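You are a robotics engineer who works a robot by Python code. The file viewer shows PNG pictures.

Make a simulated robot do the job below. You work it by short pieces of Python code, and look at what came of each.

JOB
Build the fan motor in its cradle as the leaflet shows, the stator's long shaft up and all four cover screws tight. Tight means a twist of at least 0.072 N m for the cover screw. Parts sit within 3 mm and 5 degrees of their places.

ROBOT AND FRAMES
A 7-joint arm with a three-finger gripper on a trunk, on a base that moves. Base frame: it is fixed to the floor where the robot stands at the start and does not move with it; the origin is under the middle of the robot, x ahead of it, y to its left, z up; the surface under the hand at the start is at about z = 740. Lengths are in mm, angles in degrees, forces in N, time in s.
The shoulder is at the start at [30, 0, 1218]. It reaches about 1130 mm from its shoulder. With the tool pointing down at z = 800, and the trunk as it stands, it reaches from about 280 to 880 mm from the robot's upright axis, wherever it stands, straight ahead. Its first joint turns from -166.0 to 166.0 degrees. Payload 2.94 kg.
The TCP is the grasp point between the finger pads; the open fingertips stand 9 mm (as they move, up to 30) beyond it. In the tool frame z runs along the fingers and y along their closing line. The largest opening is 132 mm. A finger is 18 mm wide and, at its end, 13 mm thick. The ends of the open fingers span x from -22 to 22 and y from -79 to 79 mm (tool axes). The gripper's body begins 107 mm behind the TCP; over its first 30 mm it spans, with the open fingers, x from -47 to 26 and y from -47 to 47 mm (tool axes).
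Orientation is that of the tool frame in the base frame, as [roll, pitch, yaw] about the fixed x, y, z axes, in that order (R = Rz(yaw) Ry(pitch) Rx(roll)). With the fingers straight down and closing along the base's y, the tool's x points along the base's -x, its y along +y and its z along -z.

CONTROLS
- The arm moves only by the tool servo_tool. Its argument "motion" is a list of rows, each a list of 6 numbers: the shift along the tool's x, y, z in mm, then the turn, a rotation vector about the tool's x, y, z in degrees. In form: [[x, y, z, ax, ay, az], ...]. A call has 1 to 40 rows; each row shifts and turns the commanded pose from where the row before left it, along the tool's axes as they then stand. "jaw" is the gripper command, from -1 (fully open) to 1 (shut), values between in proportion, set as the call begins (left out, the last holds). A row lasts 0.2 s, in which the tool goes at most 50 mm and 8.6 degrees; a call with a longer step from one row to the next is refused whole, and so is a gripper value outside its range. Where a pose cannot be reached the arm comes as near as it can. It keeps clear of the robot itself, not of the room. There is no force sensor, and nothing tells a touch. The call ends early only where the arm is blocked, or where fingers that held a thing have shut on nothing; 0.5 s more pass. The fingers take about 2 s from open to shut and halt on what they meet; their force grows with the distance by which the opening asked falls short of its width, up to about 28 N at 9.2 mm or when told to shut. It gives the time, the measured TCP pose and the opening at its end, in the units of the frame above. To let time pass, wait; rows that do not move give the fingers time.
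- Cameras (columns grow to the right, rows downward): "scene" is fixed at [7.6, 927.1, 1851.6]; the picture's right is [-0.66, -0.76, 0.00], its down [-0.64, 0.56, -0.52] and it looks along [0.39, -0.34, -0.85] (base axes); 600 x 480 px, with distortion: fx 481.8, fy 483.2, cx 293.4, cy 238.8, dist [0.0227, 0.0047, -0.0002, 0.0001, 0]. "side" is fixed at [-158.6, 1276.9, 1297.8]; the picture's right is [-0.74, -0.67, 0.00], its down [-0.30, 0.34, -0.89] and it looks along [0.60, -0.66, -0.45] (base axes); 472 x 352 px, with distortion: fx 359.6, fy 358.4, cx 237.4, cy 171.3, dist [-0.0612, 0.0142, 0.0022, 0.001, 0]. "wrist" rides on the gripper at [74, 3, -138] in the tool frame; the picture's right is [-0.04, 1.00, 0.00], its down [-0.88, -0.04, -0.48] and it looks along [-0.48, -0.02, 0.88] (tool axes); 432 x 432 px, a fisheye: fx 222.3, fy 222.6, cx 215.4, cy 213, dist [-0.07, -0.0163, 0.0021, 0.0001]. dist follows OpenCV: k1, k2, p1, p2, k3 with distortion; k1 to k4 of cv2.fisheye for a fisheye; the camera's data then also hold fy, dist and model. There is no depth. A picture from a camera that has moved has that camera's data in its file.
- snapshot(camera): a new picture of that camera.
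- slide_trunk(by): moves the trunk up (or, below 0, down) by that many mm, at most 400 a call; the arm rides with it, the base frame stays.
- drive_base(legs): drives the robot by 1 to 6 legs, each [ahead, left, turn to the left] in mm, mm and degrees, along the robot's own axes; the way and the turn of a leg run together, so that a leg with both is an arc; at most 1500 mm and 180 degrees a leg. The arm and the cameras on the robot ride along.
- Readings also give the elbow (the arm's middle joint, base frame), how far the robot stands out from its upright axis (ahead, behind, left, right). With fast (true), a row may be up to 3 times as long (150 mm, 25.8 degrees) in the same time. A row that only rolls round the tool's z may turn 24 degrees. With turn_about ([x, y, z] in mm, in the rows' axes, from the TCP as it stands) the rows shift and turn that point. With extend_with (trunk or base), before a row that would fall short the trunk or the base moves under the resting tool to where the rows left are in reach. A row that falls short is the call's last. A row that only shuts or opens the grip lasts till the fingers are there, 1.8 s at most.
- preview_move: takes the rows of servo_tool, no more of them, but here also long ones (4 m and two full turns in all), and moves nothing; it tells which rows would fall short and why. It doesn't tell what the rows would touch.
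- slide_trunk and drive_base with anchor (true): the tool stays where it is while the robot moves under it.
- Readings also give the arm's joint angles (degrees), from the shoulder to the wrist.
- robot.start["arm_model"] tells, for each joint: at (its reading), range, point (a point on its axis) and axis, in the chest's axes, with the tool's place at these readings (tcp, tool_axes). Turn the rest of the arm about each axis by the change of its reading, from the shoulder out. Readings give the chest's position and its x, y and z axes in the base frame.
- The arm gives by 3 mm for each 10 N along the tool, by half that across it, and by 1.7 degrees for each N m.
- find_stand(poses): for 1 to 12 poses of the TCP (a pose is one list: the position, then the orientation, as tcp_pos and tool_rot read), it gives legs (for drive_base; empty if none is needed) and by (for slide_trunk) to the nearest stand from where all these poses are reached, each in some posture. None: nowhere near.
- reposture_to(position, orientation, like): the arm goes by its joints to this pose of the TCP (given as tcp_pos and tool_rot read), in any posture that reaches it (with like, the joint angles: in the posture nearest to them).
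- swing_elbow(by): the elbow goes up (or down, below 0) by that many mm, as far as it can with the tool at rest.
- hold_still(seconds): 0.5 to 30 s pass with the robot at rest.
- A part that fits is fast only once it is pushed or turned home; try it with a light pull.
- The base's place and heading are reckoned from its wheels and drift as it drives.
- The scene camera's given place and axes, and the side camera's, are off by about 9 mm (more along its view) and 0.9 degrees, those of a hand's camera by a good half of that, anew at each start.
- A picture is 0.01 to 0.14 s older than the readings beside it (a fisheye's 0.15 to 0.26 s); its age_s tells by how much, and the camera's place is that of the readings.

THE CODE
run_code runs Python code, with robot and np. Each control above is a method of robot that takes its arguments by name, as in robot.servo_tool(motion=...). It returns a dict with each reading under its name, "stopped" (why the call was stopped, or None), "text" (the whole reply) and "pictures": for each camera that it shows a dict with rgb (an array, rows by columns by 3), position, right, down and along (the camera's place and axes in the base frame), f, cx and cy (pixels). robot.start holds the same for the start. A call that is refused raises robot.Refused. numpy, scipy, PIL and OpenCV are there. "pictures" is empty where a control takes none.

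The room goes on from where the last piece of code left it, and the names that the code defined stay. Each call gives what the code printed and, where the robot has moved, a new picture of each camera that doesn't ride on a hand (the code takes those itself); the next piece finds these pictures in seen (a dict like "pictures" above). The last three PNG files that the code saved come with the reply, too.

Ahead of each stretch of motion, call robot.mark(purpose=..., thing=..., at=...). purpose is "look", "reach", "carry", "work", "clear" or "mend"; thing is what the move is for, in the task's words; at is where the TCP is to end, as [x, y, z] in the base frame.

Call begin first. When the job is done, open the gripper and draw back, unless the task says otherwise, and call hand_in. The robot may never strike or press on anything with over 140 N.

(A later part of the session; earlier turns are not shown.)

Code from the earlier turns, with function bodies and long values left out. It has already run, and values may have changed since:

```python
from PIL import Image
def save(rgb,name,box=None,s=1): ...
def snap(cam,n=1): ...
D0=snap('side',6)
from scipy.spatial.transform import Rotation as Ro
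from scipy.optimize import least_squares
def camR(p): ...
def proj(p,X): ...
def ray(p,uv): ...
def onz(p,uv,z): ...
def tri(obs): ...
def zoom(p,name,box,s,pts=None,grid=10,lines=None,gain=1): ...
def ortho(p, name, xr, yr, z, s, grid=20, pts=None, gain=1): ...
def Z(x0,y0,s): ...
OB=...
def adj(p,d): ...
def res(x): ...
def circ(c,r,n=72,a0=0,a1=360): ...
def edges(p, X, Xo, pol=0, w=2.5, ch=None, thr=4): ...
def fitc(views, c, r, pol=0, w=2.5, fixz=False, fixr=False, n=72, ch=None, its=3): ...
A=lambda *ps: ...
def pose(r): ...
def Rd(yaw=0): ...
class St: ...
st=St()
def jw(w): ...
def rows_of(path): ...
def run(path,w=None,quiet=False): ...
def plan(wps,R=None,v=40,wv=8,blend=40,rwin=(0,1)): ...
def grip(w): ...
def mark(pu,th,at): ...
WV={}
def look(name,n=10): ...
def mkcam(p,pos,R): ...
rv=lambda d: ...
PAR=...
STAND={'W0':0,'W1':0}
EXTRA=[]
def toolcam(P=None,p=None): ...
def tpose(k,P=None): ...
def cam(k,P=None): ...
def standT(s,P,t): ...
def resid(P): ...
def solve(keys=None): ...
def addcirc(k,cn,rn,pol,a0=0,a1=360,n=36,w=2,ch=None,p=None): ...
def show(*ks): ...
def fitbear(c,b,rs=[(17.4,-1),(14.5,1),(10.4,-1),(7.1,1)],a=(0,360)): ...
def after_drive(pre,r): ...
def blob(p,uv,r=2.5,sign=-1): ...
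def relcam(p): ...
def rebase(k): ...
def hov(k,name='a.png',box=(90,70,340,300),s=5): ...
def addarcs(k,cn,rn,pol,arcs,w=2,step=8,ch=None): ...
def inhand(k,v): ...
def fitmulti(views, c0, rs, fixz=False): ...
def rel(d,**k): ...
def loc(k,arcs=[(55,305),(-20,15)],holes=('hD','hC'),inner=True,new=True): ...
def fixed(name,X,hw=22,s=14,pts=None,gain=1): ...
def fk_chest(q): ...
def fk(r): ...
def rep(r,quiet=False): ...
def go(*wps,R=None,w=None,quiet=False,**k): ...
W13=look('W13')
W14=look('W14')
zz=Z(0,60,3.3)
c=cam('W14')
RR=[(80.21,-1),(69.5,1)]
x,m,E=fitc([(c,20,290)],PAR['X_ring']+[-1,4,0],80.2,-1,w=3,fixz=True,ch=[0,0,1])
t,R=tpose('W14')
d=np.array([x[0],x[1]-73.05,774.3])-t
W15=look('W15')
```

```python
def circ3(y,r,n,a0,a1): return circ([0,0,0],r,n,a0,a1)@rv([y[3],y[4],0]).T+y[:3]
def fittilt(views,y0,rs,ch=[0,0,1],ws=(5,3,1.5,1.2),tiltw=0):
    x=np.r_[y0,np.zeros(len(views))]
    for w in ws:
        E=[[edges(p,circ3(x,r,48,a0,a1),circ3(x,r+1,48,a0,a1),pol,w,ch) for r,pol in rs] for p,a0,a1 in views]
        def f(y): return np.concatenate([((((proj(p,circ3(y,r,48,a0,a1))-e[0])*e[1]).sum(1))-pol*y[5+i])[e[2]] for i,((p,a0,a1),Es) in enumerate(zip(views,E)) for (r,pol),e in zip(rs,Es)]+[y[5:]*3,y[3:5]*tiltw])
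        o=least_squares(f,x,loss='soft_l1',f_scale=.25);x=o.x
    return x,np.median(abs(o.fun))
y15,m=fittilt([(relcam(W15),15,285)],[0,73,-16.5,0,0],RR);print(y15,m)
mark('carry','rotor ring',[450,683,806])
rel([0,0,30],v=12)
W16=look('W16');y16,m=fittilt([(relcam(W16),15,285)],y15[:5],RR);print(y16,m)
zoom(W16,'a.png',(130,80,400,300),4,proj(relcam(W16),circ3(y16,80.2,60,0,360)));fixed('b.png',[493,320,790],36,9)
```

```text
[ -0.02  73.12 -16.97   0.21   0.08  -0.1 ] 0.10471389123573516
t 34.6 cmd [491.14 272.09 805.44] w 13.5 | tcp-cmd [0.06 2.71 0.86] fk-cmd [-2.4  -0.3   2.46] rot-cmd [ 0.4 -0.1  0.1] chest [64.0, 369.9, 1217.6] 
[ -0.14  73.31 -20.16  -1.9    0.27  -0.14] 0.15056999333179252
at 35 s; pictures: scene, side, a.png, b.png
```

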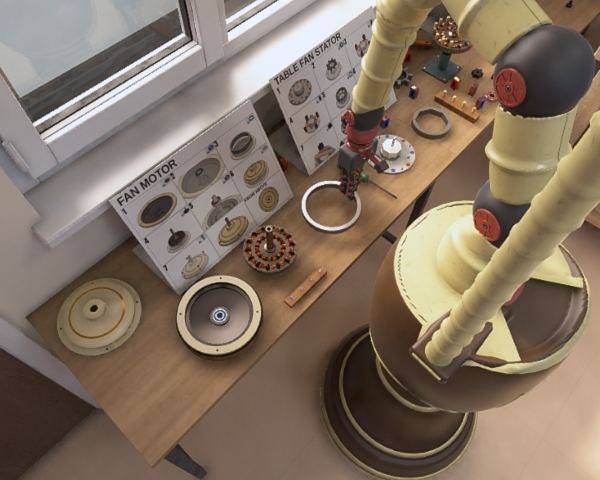

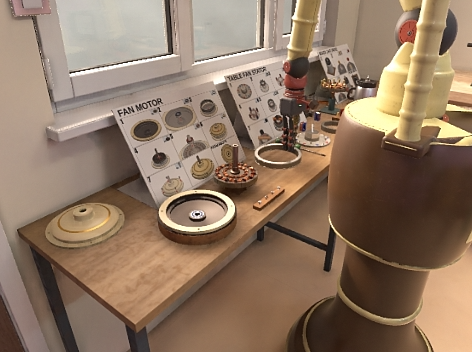

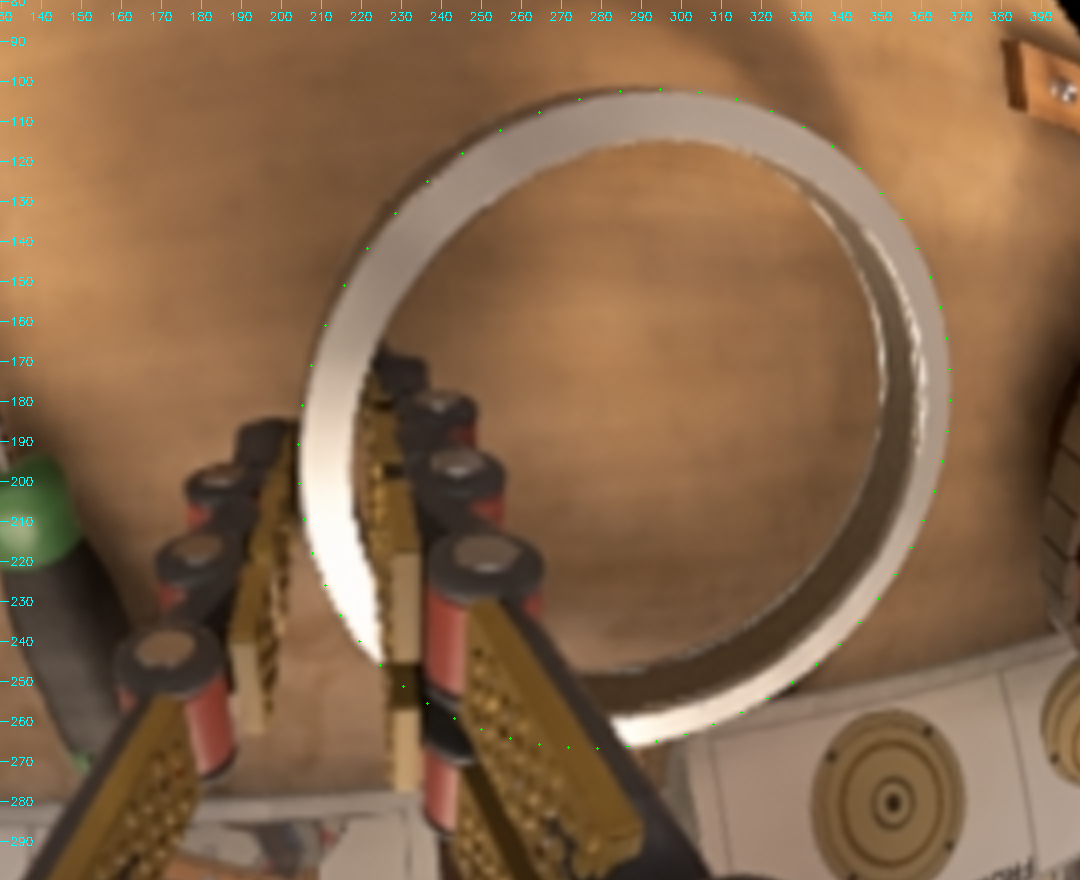

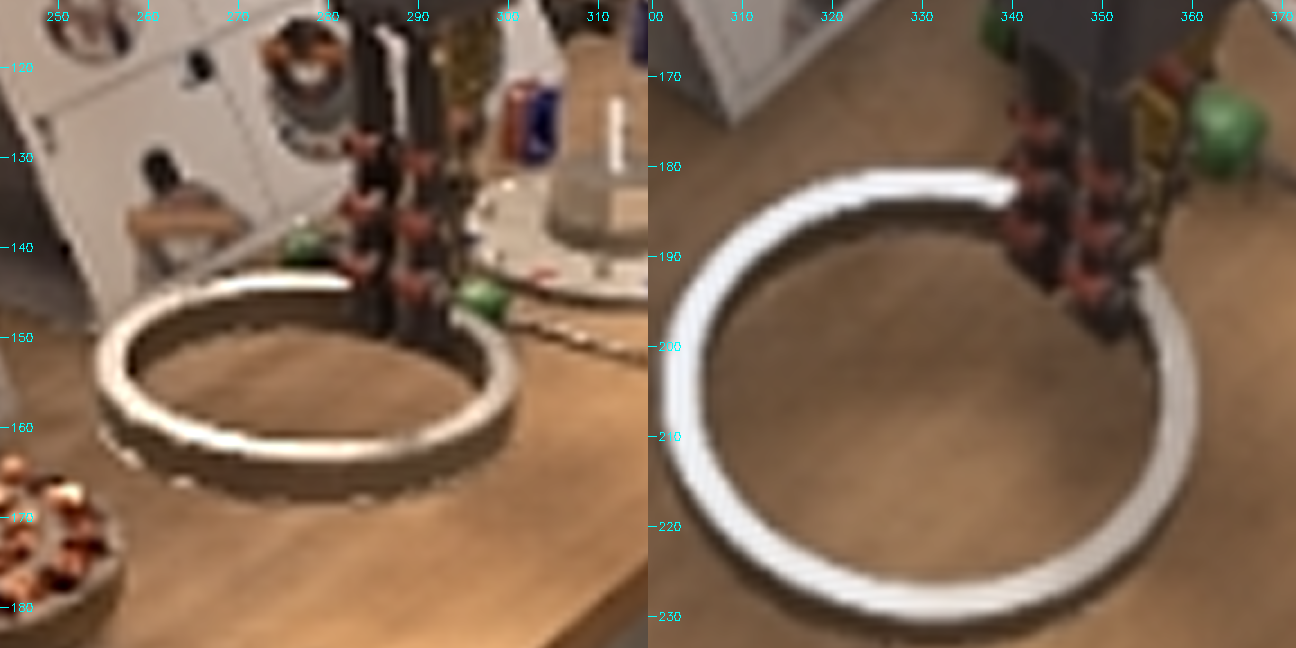

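```python
Rr=rv([1.5,0,0])@Rd()
go([488,285,948],[450.5,683.5,948],[450.5,683.5,822],R=Rr,v=32,blend=80)
c=loc('W17',arcs=[(130,260)],holes=('hD',),inner=False)
y17,m=fittilt([(relcam(WV['W17']),15,285)],y16[:5],RR);print(y17,m)
hov('W17','a.png',(130,60,410,310),5)
```

```text
t 39.5 cmd [450.5 683.5 822. ] w 13.5 | tcp-cmd [-1.4  2.2  1.3] fk-cmd [-2.4   0.11  3.18] rot-cmd [ 0.  -0.  -0.1] chest [63.3, 375.7, 1216.9] 
Traceback (most recent call last):
  File "code33", line 4, in <module>
    c=loc('W17',arcs=[(130,260)],holes=('hD',),inner=False)
  File "code21", line 6, in loc
    if new: PAR['V_'+k]=PAR['V_'+st.last].copy()
                        ~~~^^^^^^^^^^^^^^
KeyError: 'V_W11'
at 39 s; pictures: scene, side
```

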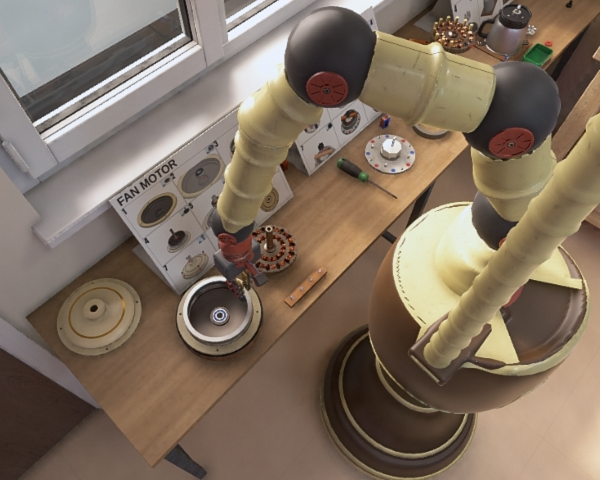

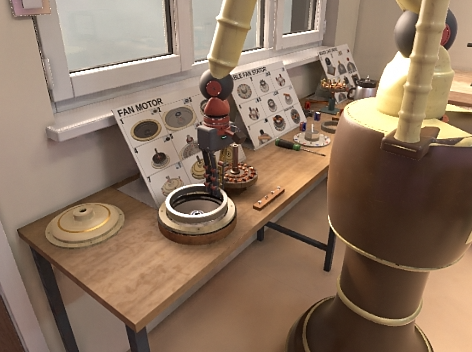

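```python
PAR['V_W17']=PAR['V_W8'].copy();st.last='W17'
hov('W17','a.png',(60,50,410,310),4)
```

```text
at 39 s; pictures: a.png
```

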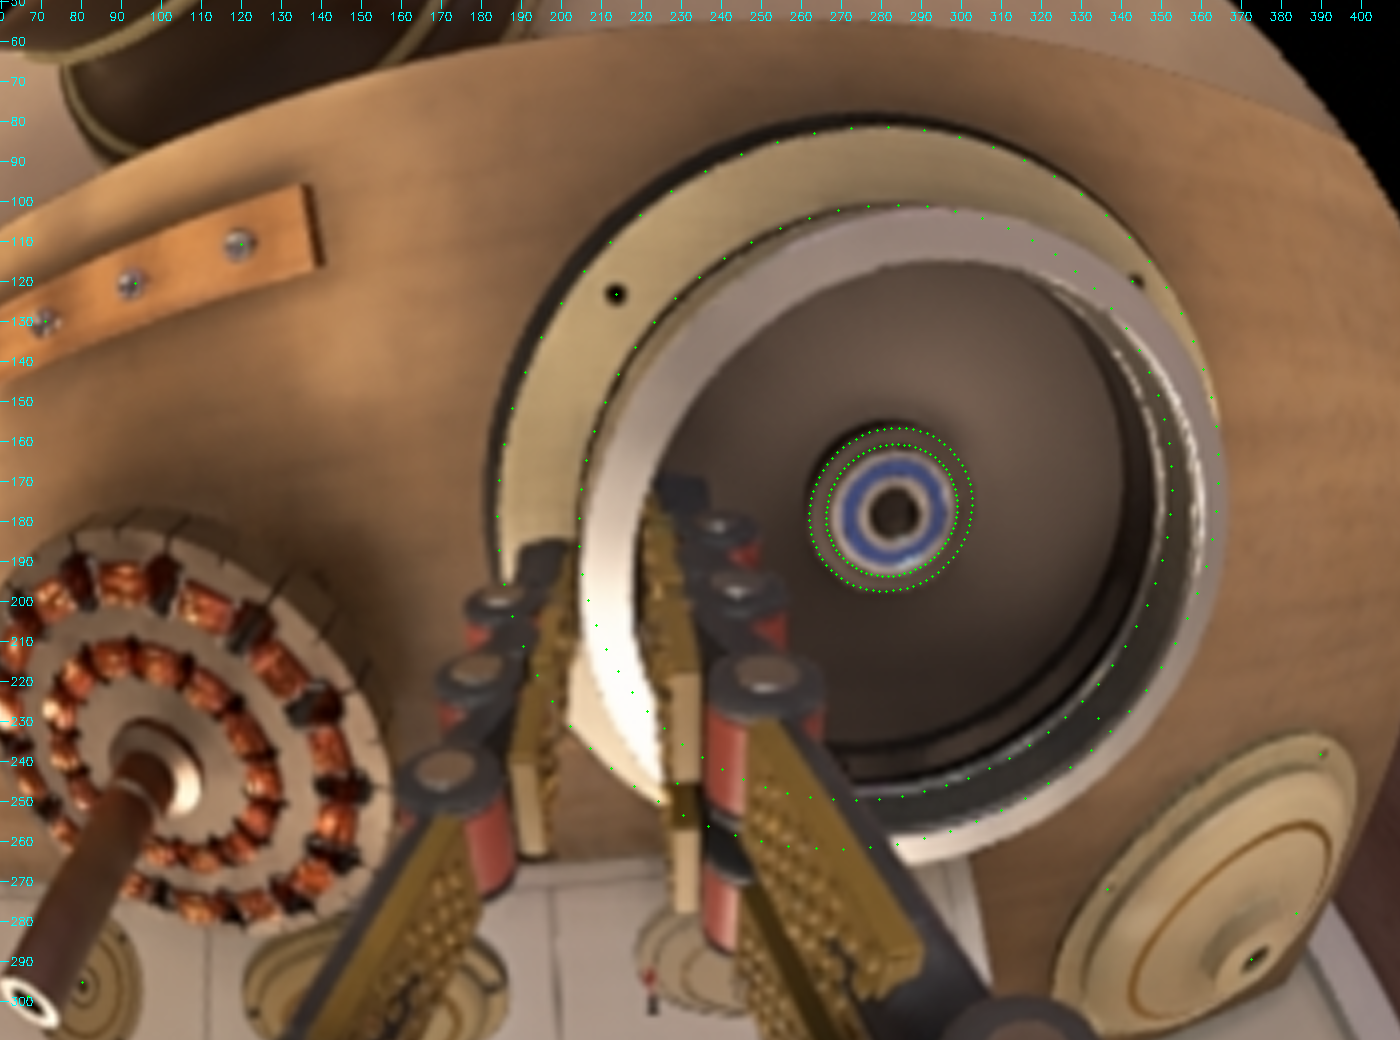

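```python
W17=WV['W17'];zz=Z(60,50,4)
OB['shaft']['W17']=blob(W17,zz(29,1003),4.5);OB['cov']['W17']=blob(W17,zz(1254,960),6)
for n,uv in [('s4',(239,244)),('s3',(131,285)),('s2',(45,323))]: OB[n]['W17']=zz(*uv)
PAR['X_bs']=np.array([450.4,754.4,757.7])
for n,pol in zip(['b2','b3','b4'],[1,-1,1]): addcirc('W17','bs',n,pol,n=24,ch=[1,0,0])
EXTRA.append(lambda P:(P['X_bs']-P['X_fl']-[.14,.06,-16.94])/[.15,.15,.4])
c=loc('W17',arcs=[(125,275)],holes=('hD',),inner=False,new=False)
y17,m=fittilt([(relcam(W17),15,285)],y16[:5],RR);print(y17,m)
def ringw(k,y):
    t,R=tpose(k);return np.r_[inhand(k,y[:3]),Ro.from_matrix(R@Rd().T@rv([y[3],y[4],0])).as_rotvec(degrees=True)[:2]]
yw=ringw('W17',y17);print(yw,PAR['X_fl'])
fixed('b.png',yw[:3],48,7,circ3(yw,80.2,40,0,360))
print(fittilt([(st.S,30,230),(st.D,-50,240)],yw,RR,ws=(1.5,1.2,1.2)))
```

```text
cost 262.04927978633236 1927
cost 262.2628272983579 1927
W17 V [-0.32 -2.91 -0.24 -0.01 -0.04 -0.04] tool [450.18 680.59 821.76]
[ -0.32  73.46 -21.1   -2.18  -0.12  -0.07] 0.14448665707024522
[449.93 754.57 802.57  -0.69  -0.16] [450.32 754.35 774.59]
(array([450.  , 754.36, 803.51,  -1.18,  -0.02,  -0.14,   0.04]), np.float64(0.06699911399940693))
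at 39 s; pictures: b.png
```

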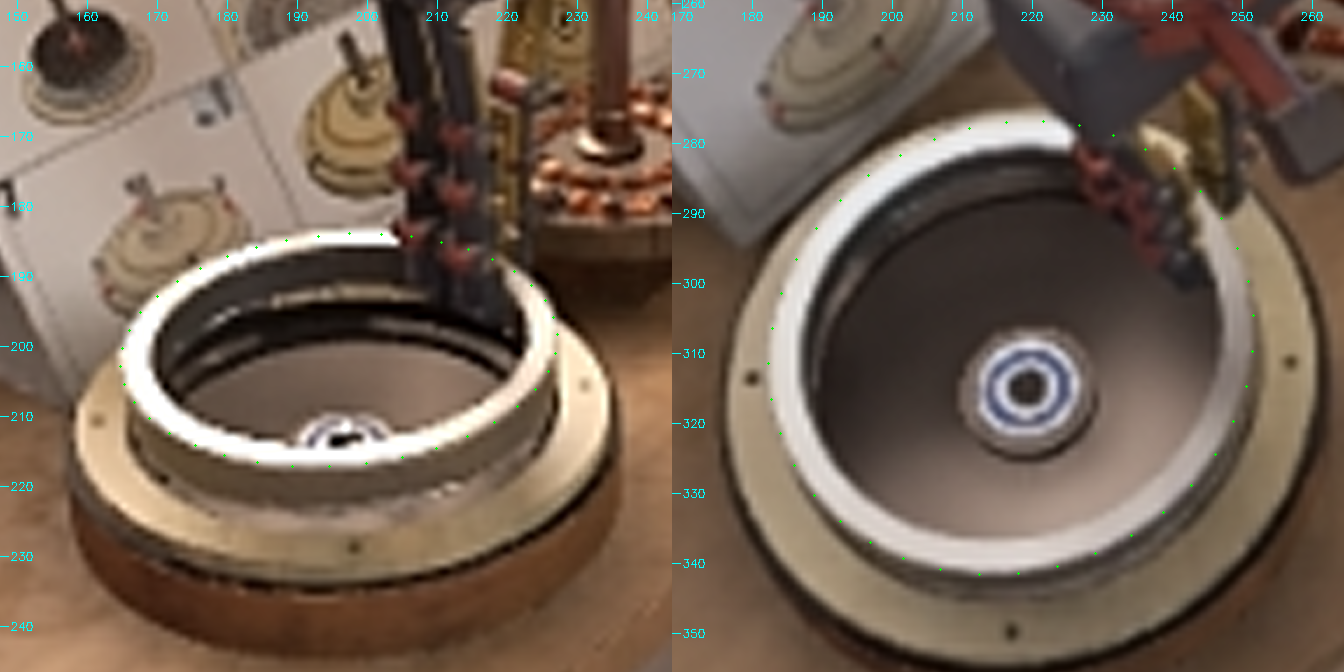

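```python
rel([.3,.2,-14.3],v=7)
fixed('b.png',yw[:3]-[0,0,14],48,7)
print(fittilt([(st.S,30,230),(st.D,-50,240)],yw-[0,0,14,0,0],RR,ws=(1.5,1.2,1.2)))
W18=look('W18');print(fittilt([(relcam(W18),15,285)],y17[:5],RR,ws=(2,1.5,1.2)));zoom(W18,'a.png',(160,60,400,290),5)
```

```text
t 40.5 cmd [450.8 683.7 807.7] w 13.5 | tcp-cmd [-0.9  2.8  0.1] fk-cmd [-2.75  0.63  3.31] rot-cmd [ 0.1 -0.1 -0.1] chest [63.4, 375.4, 1216.9] 
(array([450.12, 755.01, 789.3 ,  -1.34,  -0.16,  -0.18,   0.02]), np.float64(0.07972705251086076))
(array([ -0.32,  73.54, -21.09,  -2.58,  -0.82,  -0.08]), np.float64(0.22465809630017225))
at 41 s; pictures: scene, side, b.png, a.png
```

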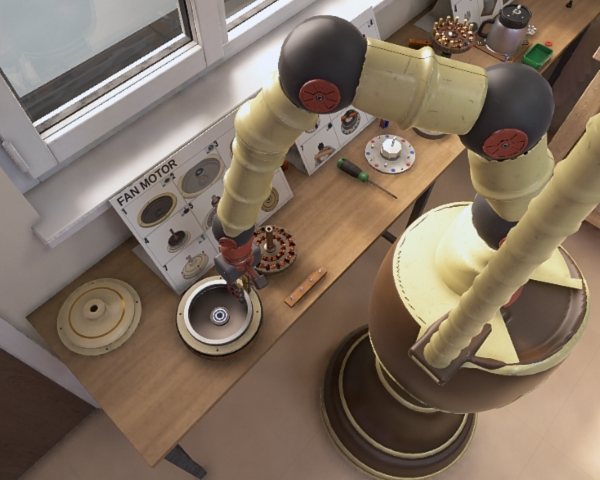

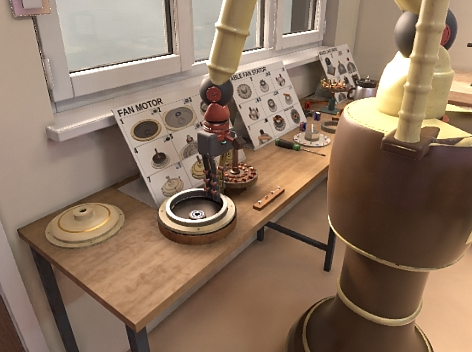

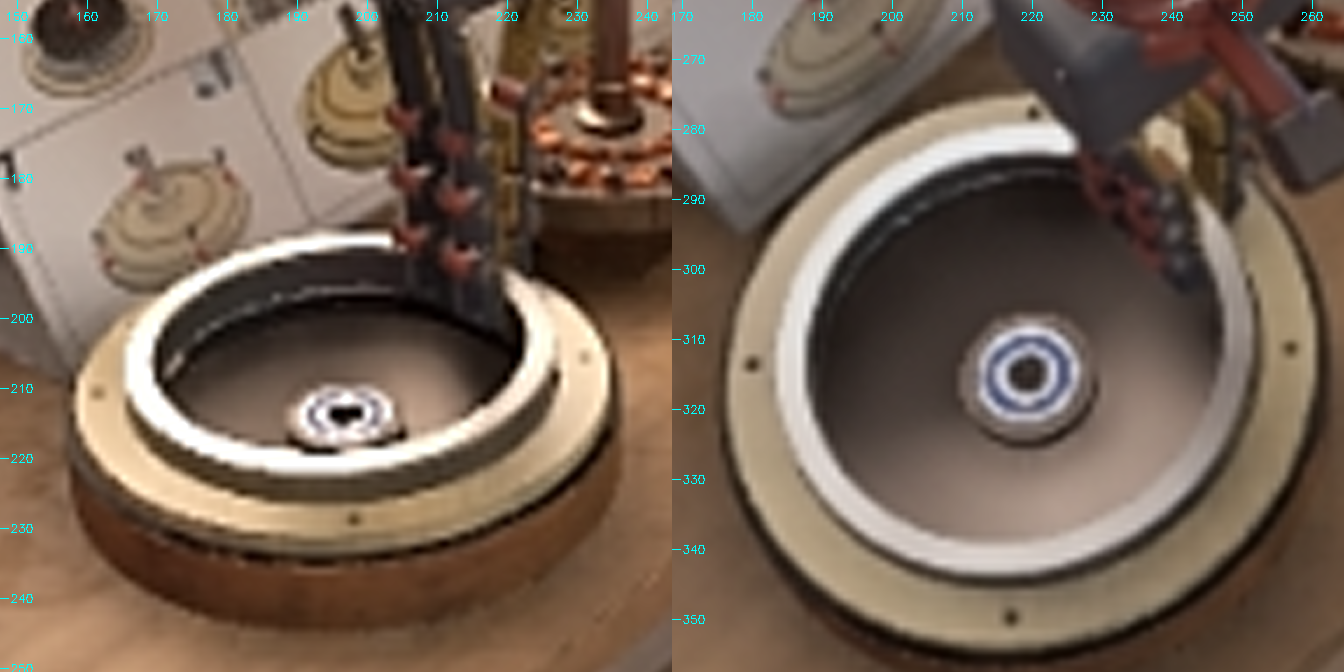

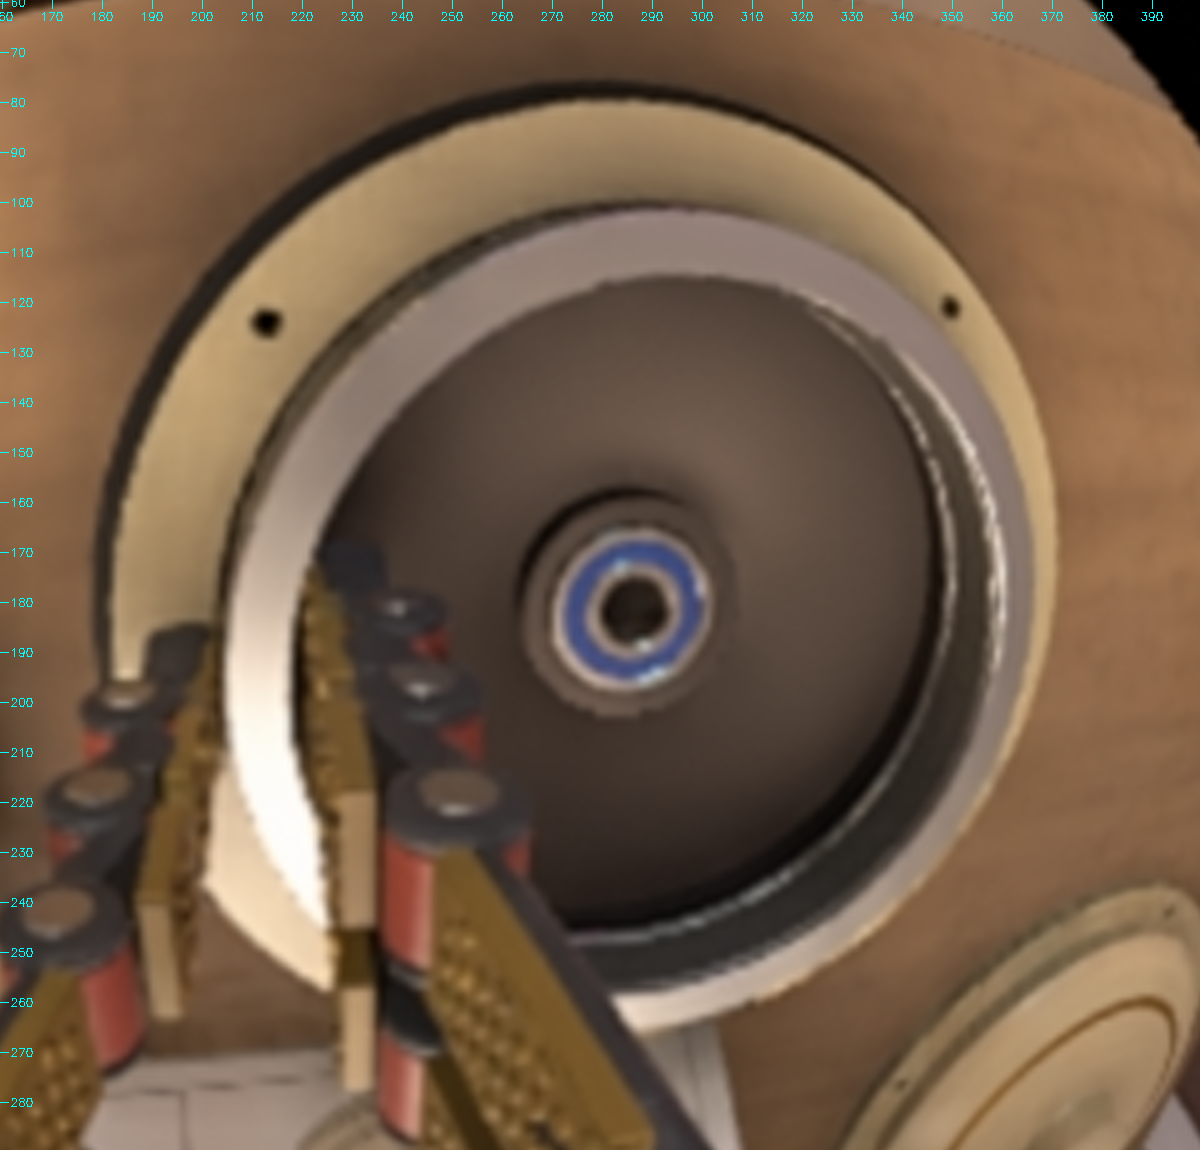

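```python
mark('clear','rotor ring',[450,683,808])
grip(36)
fixed('b.png',yw[:3]-[0,0,14],48,7)
yr=fittilt([(st.S,30,230),(st.D,-50,240)],[450.3,754.4,785,0,0],RR,ws=(1.5,1.2,1.2));print(yr)
W19=look('W19');print(fittilt([(relcam(W19),15,285)],[0,73,-25,-1.5,0],RR,ws=(3,1.5,1.2)));zoom(W19,'a.png',(160,60,400,290),5)
show('X_shaft')
c=cam('W17');sh=PAR['X_shaft']
print(fitc([(c,0,360)],sh,8.5,-1,fixz=True,w=2)[:2])
d=adj(D0,PAR['D'])
pts=np.vstack([circ(sh,8.5,12)]+[circ([sh[0],sh[1],z],r,n) for z,r,n in[(795,15,12),(784,68,40),(764,68,40),(738,40,20)]])
Image.fromarray(np.hstack([zoom(d,None,(205,138,265,198),12,proj(d,pts)),zoom(c,None,(30,165,174,309),5,proj(c,pts))])).save('c.png')
```

```text
t 42.1 cmd [450.8 683.7 807.7] w 36.3 | tcp-cmd [-1.2  2.4  0.6] fk-cmd [-3.84  0.    3.51] rot-cmd [ 0.1 -0.  -0.1] chest [62.8, 375.3, 1216.9] 
(array([450.24, 754.61, 785.33,  -0.02,  -0.17,  -0.15,   0.01]), np.float64(0.10252972518247486))
(array([ -0.74,  72.74, -25.01,  -2.56,  -0.96,  -0.33]), np.float64(0.2114322683636573))
X_shaft [498.63 552.19 878.33] +- None
(array([499.57, 551.95, 878.33,   8.1 ]), np.float64(0.1892970875791537))
at 42 s; pictures: scene, side, b.png, a.png, c.png
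```

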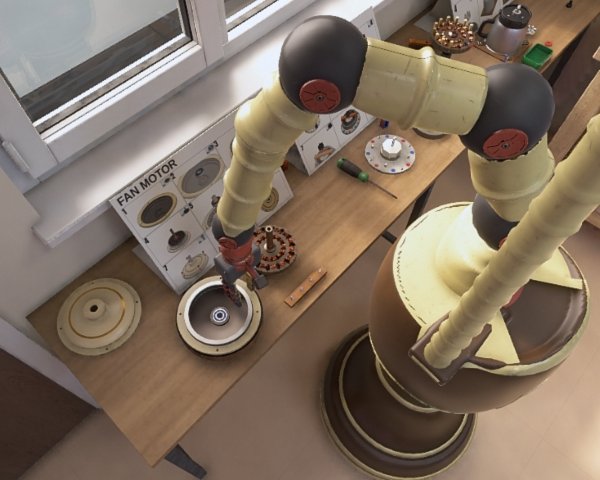

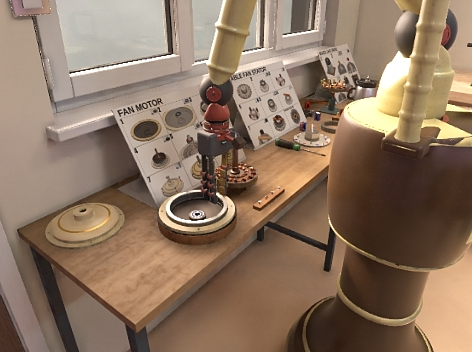

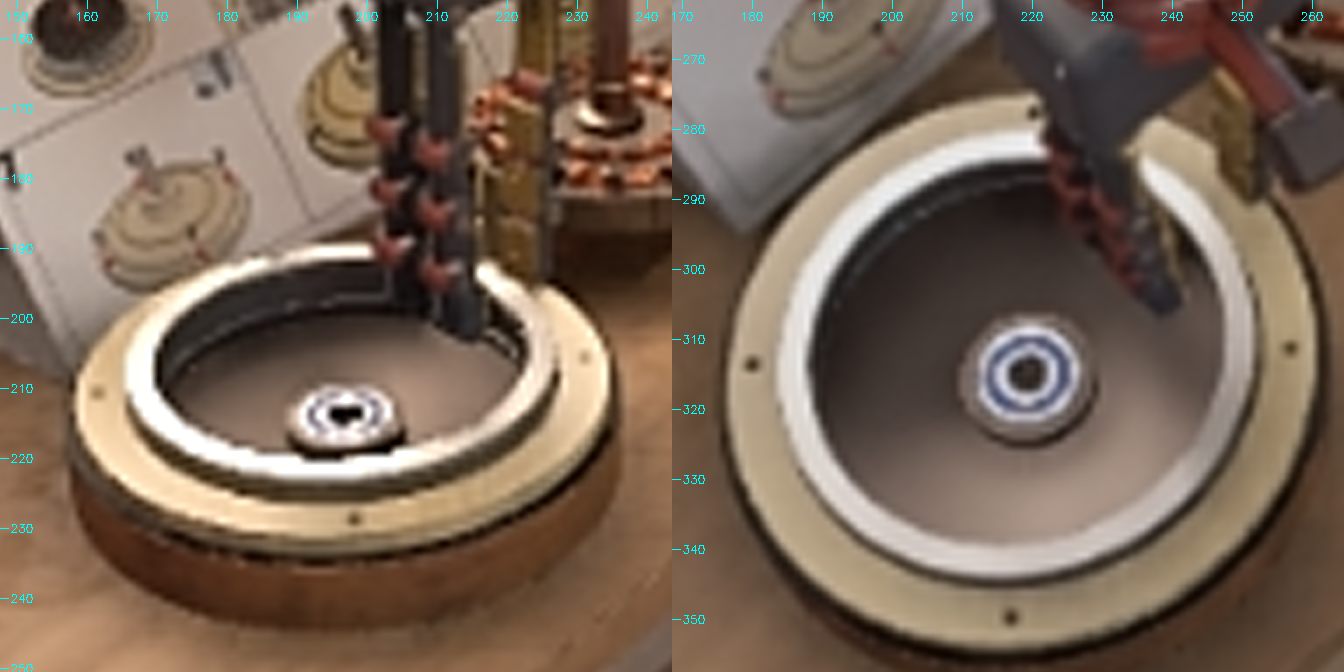

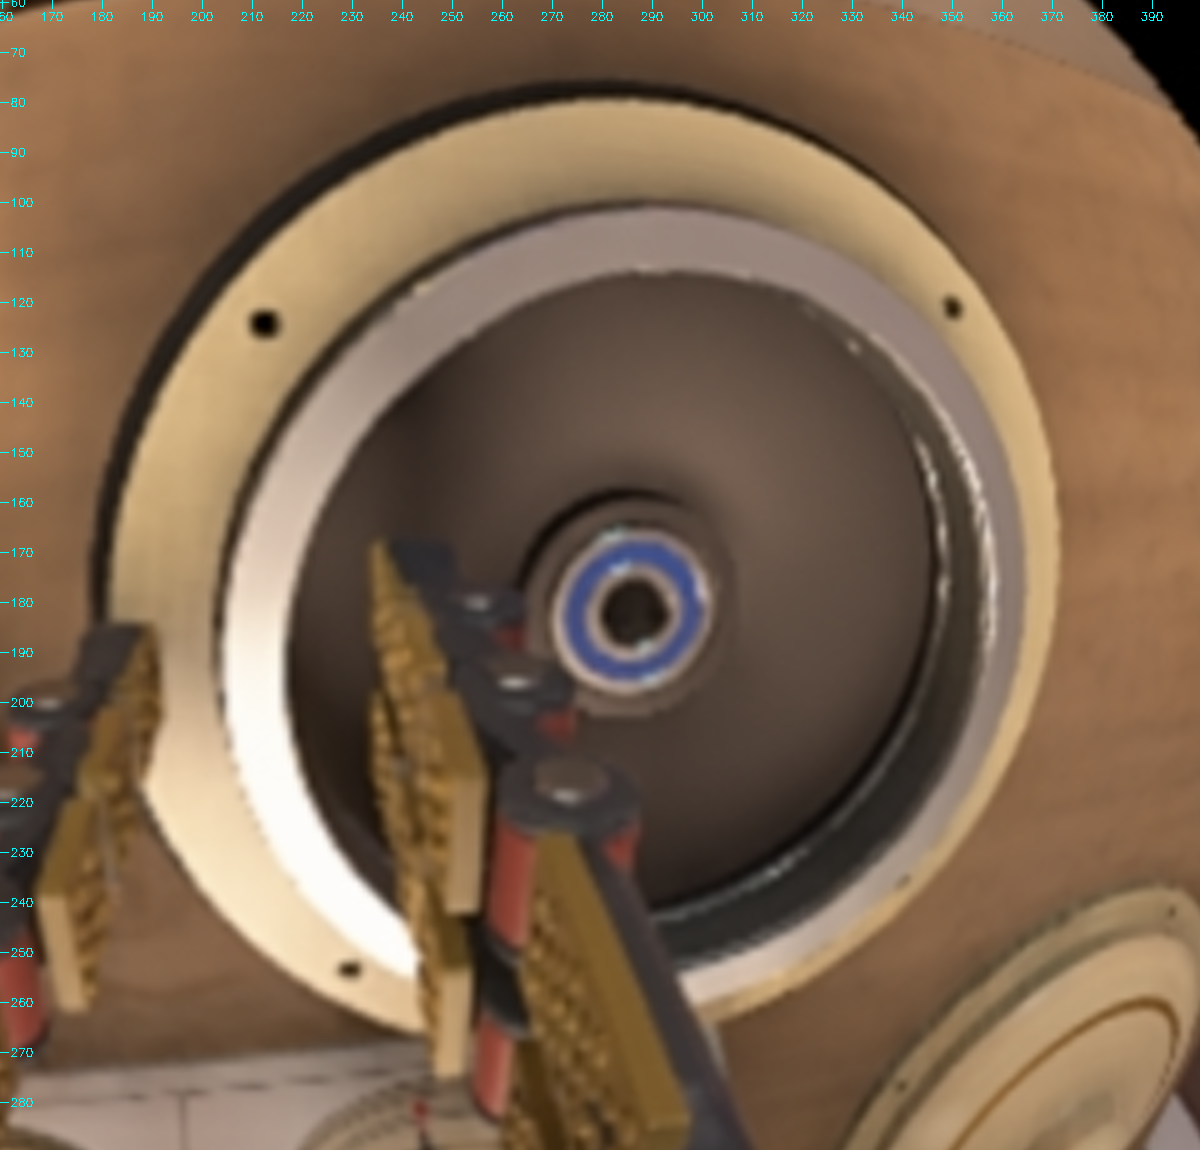

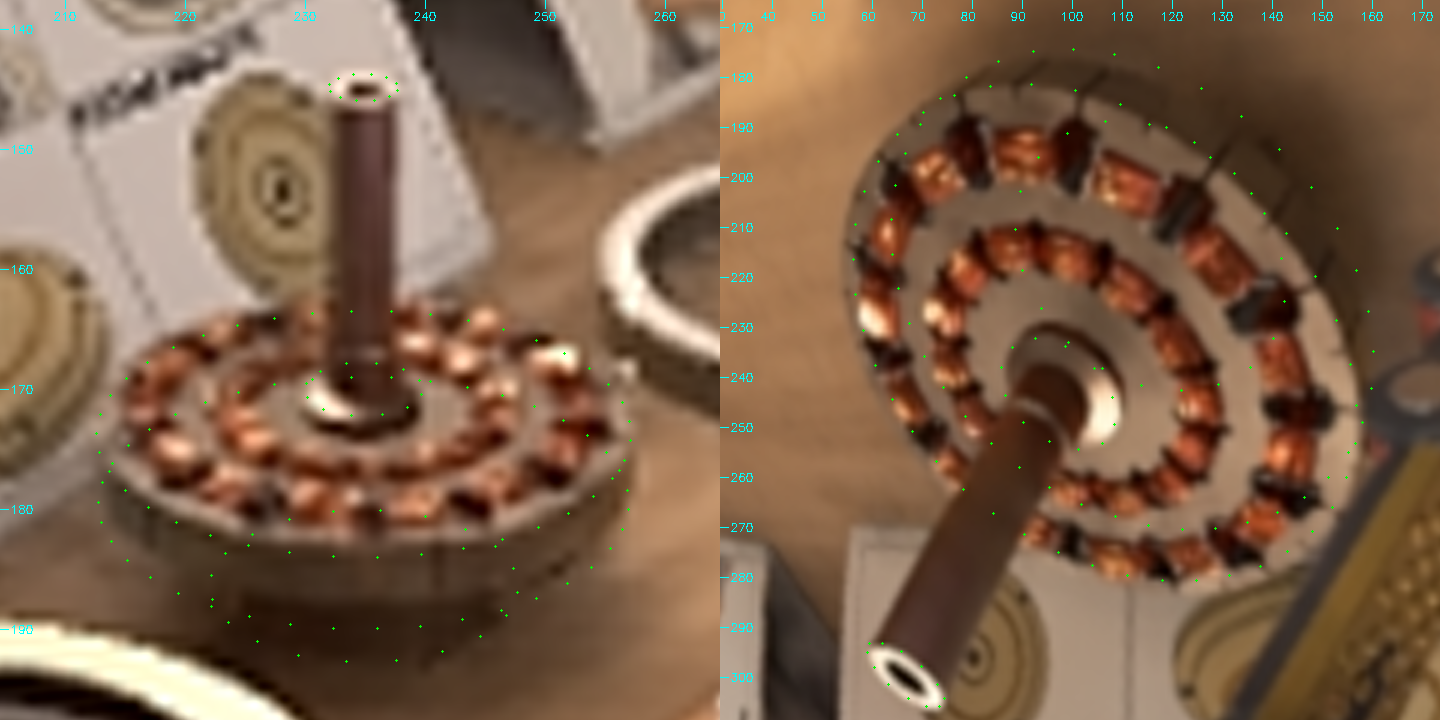

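```python
mark('reach','stator',[499,555,866])
go([450.8,683.7,945],[499,555,945],[499,555,918],R=Rd(),w=40,blend=70)
W20=look('W20');W20['sig']=2;STAND['W20']=1;PAR['V_W20']=PAR['V_W17'].copy();c=cam('W20')
zoom(c,'a.png',(0,0,432,432),3,proj(c,np.vstack([circ(sh,8.1,12),circ([sh[0],sh[1],785.5],68.5),[PAR['X_'+n] for n in OB]])),grid=20)
```

```text
t 44.4 cmd [499. 555. 918.] w 40.4 | tcp-cmd [-0.2  2.9  0.9] fk-cmd [-2.13 -0.5   2.86] rot-cmd [ 0.2 -0.1  0. ] chest [63.8, 373.7, 1216.8]
at 44 s; pictures: scene, side, a.png
```

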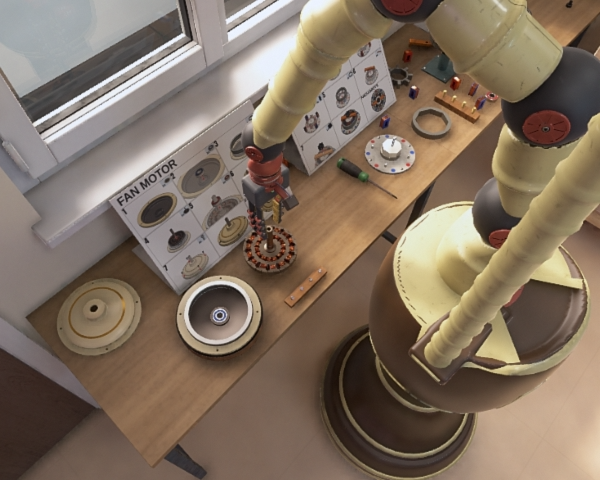

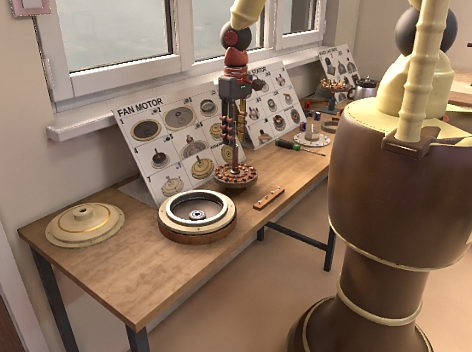

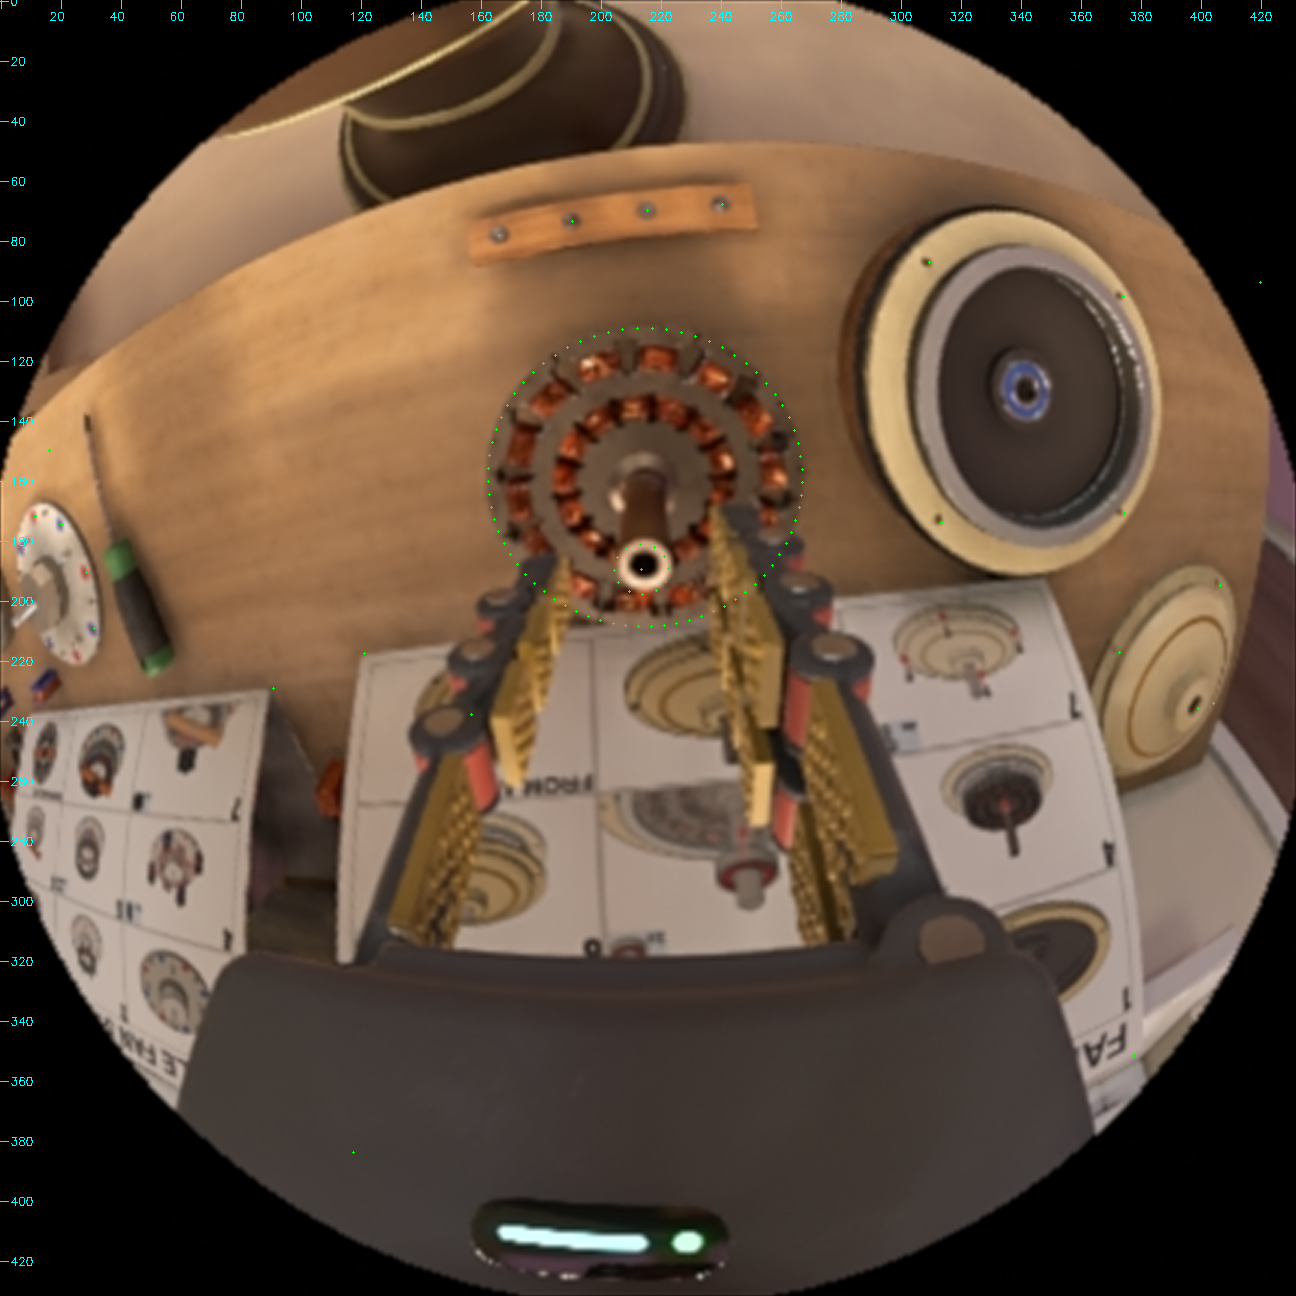

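```python
zz=Z(0,0,3)
for n,uv,r_ in [('hD',(926,262),2.8),('hC',(1120,296),2.4),('hA',(939,519),2.6),('shaft',(644,565),6),('cov',(1195,705),4)]: OB[n]['W20']=blob(W20,zz(*uv),r_)
for n,uv in [('s1',(499,234)),('s2',(571,220)),('s3',(646,210)),('s4',(720,204)),('tip',(87,414))]: OB[n]['W20']=zz(*uv)
solve(['V_W20']);addcirc('W20','fl','fo',-1,170,350)
for n,pol in zip(['b2','b3','b4'],[1,-1,1]): addcirc('W20','bs',n,pol,n=16,w=1,ch=[1,0,0])
solve();show('he','V_W17','V_W20','X_shaft','X_fl','X_bs','X_s1','X_s4','X_cov')
t,R=tpose('W20');sh=PAR['X_shaft'].copy();c=cam('W20')
print(fitc(A(c),sh,8.1,-1,fixz=True)[:2],fitc(A(c),sh,4.5,1,fixz=True)[:2],fitc([(c,70,290)],[sh[0],sh[1],785.5],68.5,1,fixz=True,ch=[1,0,0])[:2])
sh2=onz(c,OB['shaft']['W20'],sh[2]);d=sh2-[.5,.35,0]-t;d[2]=866-t[2];print(sh2,d)
```

```text
cost 270.4483789551667 1959
cost 276.41434966678355 2042
he [ 3.07 -0.77 -6.35 -0.74 -0.35 -0.28] +- [0.37 0.45 1.33 0.1  0.09 0.09]
V_W17 [-0.11 -4.1  -0.28 -0.08  0.03 -0.09] +- [1.08 1.06 0.58 0.13 0.14 0.11]
V_W20 [ 0.04 -4.4   2.4   0.4  -0.02  0.05] +- [0.96 0.95 0.68 0.12 0.14 0.11]
X_shaft [498.46 551.73 878.44] +- [1.16 0.95 1.34]
X_fl [450.32 753.1  774.94] +- [1.36 1.19 1.33]
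X_bs [450.58 753.05 757.7 ] +- [1.37 1.19 1.39]
X_s1 [378.04 489.84 754.83] +- [1.06 0.86 1.36]
X_s4 [369.05 591.28 754.92] +- [1.15 0.97 1.37]
X_cov [650.93 965.87 784.88] +- [1.97 1.75 1.64]
(array([498.68, 552.01, 878.44,   8.11]), np.float64(0.1027011996550799)) (array([498.62, 551.8 , 878.44,   4.39]), np.float64(0.09791473852827758)) (array([498.95, 551.66, 785.5 ,  69.78]), np.float64(0.10976497659407179))
[498.4  551.8  878.44] [ -1.14   0.85 -54.4 ]
at 44 s; pictures: none, as the robot has not moved
```

```python
def ease(path):
    a=path[-2][0] if len(path)>1 else st.cp;d=path[-1][0]-a;n=np.linalg.norm(d)
    if n>6: path=path[:-1]+[(path[-1][0]-d/n*s,path[-1][1]) for s in (2,.3)]+[path[-1]]
    elif n>1: path=path[:-1]+[(path[-1][0]-d/n*.2,path[-1][1]),path[-1]]
    return path
def go(*wps,R=None,w=None,quiet=False,**k): return run(ease(plan(wps,R,**k)),w,quiet)
go([st.cp[0]-.9,st.cp[1]+.7,866],R=rv([-.2,0,0])@st.cR,v=22)
W21=look('W21')
grip(0)
W22=look('W22')
Image.fromarray(np.hstack([zoom(p,None,(135,95,295,265),4.5) for p in (W21,W22)])).save('a.png')
for p in (W21,W22):
    c=relcam(p);print(fitc(A(c),[.5,0,12.4],4.4,1,fixz=True)[:2],fitc([(c,90,280)],[.5,0,-80.5],69.5,1,fixz=True,ch=[1,0,0])[:2])
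```

```text
t 45.8 cmd [498.1 555.7 866. ] w 40.4 | tcp-cmd [-1.6  3.1  0.8] fk-cmd [-1.56 -0.79  2.94] rot-cmd [ 0.3 -0.1  0. ] chest [64.1, 373.6, 1216.8] 
t 47.0 cmd [498.1 555.7 866. ] w 16.2 | tcp-cmd [-1.3  3.   1.3] fk-cmd [-1.69 -0.39  3.27] rot-cmd [ 0.3 -0.1  0. ] chest [64.0, 373.4, 1216.8] 
(array([-0.45,  0.3 , 12.4 ,  4.37]), np.float64(0.08639024790505552)) (array([  0.35,  -0.15, -80.5 ,  69.29]), np.float64(0.10966659916508972))
(array([ 0.28,  0.49, 12.4 ,  4.51]), np.float64(0.09774725533976464)) (array([  0.13,   0.19, -80.5 ,  69.58]), np.float64(0.10582787430120907))
at 47 s; pictures: scene, side, a.png
```

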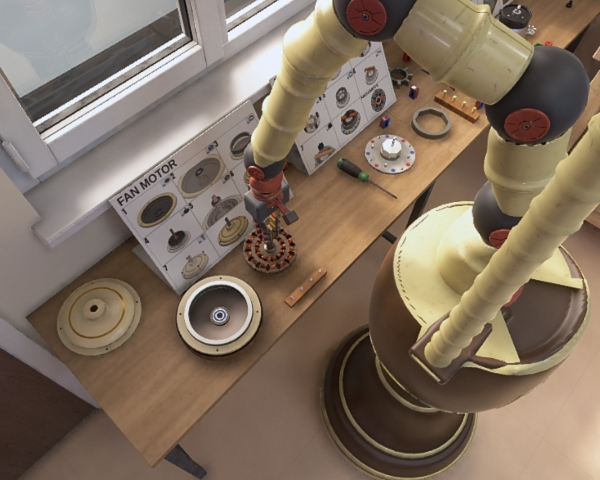

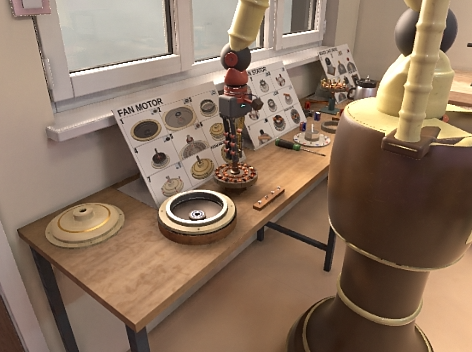

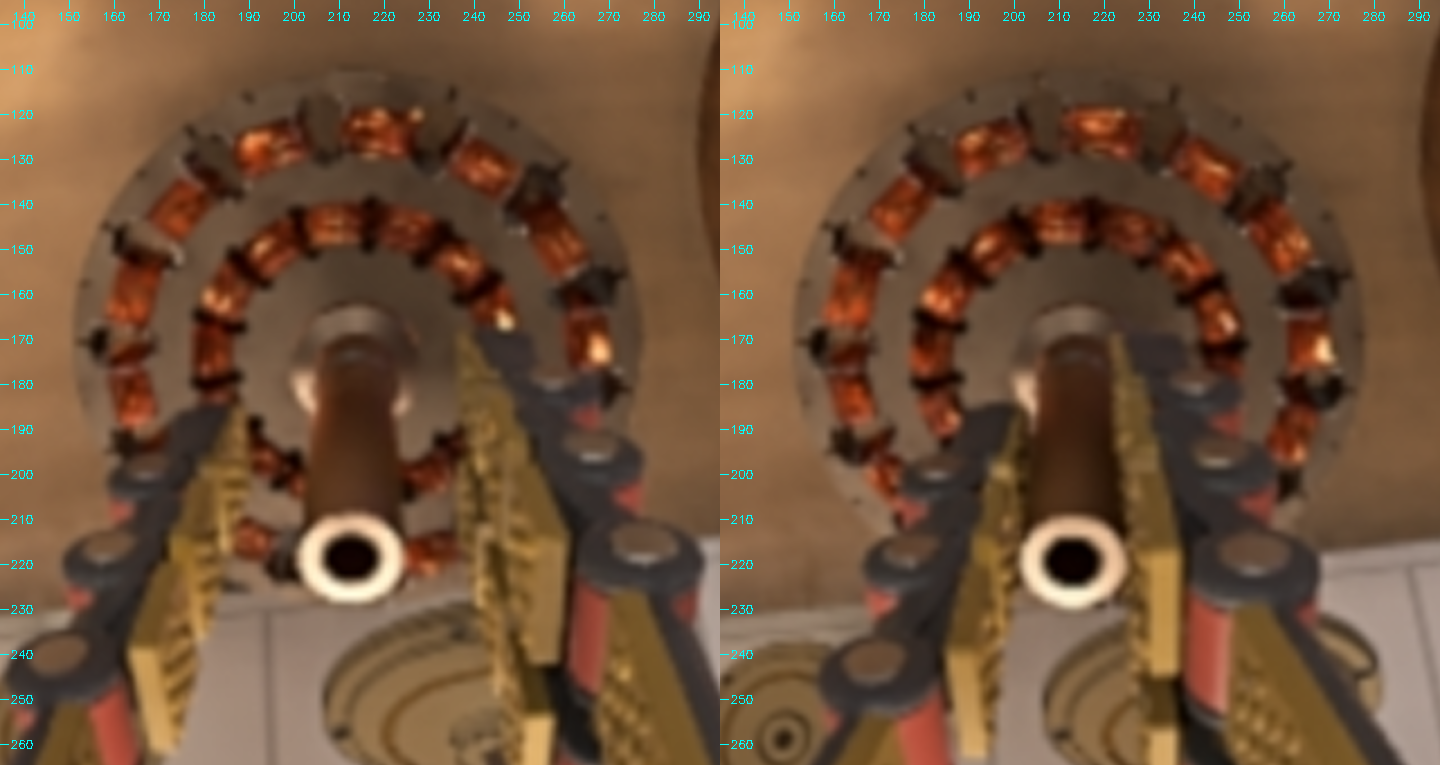

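```python
mark('carry','stator',[450,757,865])
go([498.1,555.7,945],[450.2,757,945],[450.2,757,891],v=28,blend=38)
c=loc('W23',arcs=[(65,295)],inner=False)
hov('W23','a.png',(110,70,320,280),6);fixed('b.png',[450,753,800],50,7)
```

```text
t 50.1 cmd [450.2 757.  891. ] w 16.2 | tcp-cmd [-1.6  0.6  1.2] fk-cmd [-4.38 -1.04  4.96] rot-cmd [ 0.1  0.2 -0. ] chest [63.3, 377.2, 1218.2] 
cost 278.81760940458645 2086
cost 278.7062796311161 2086
W23 V [-0.81 -4.76  2.17  0.12  0.18  0.03] tool [449.39 752.24 893.17]
at 50 s; pictures: scene, side, a.png, b.png
```

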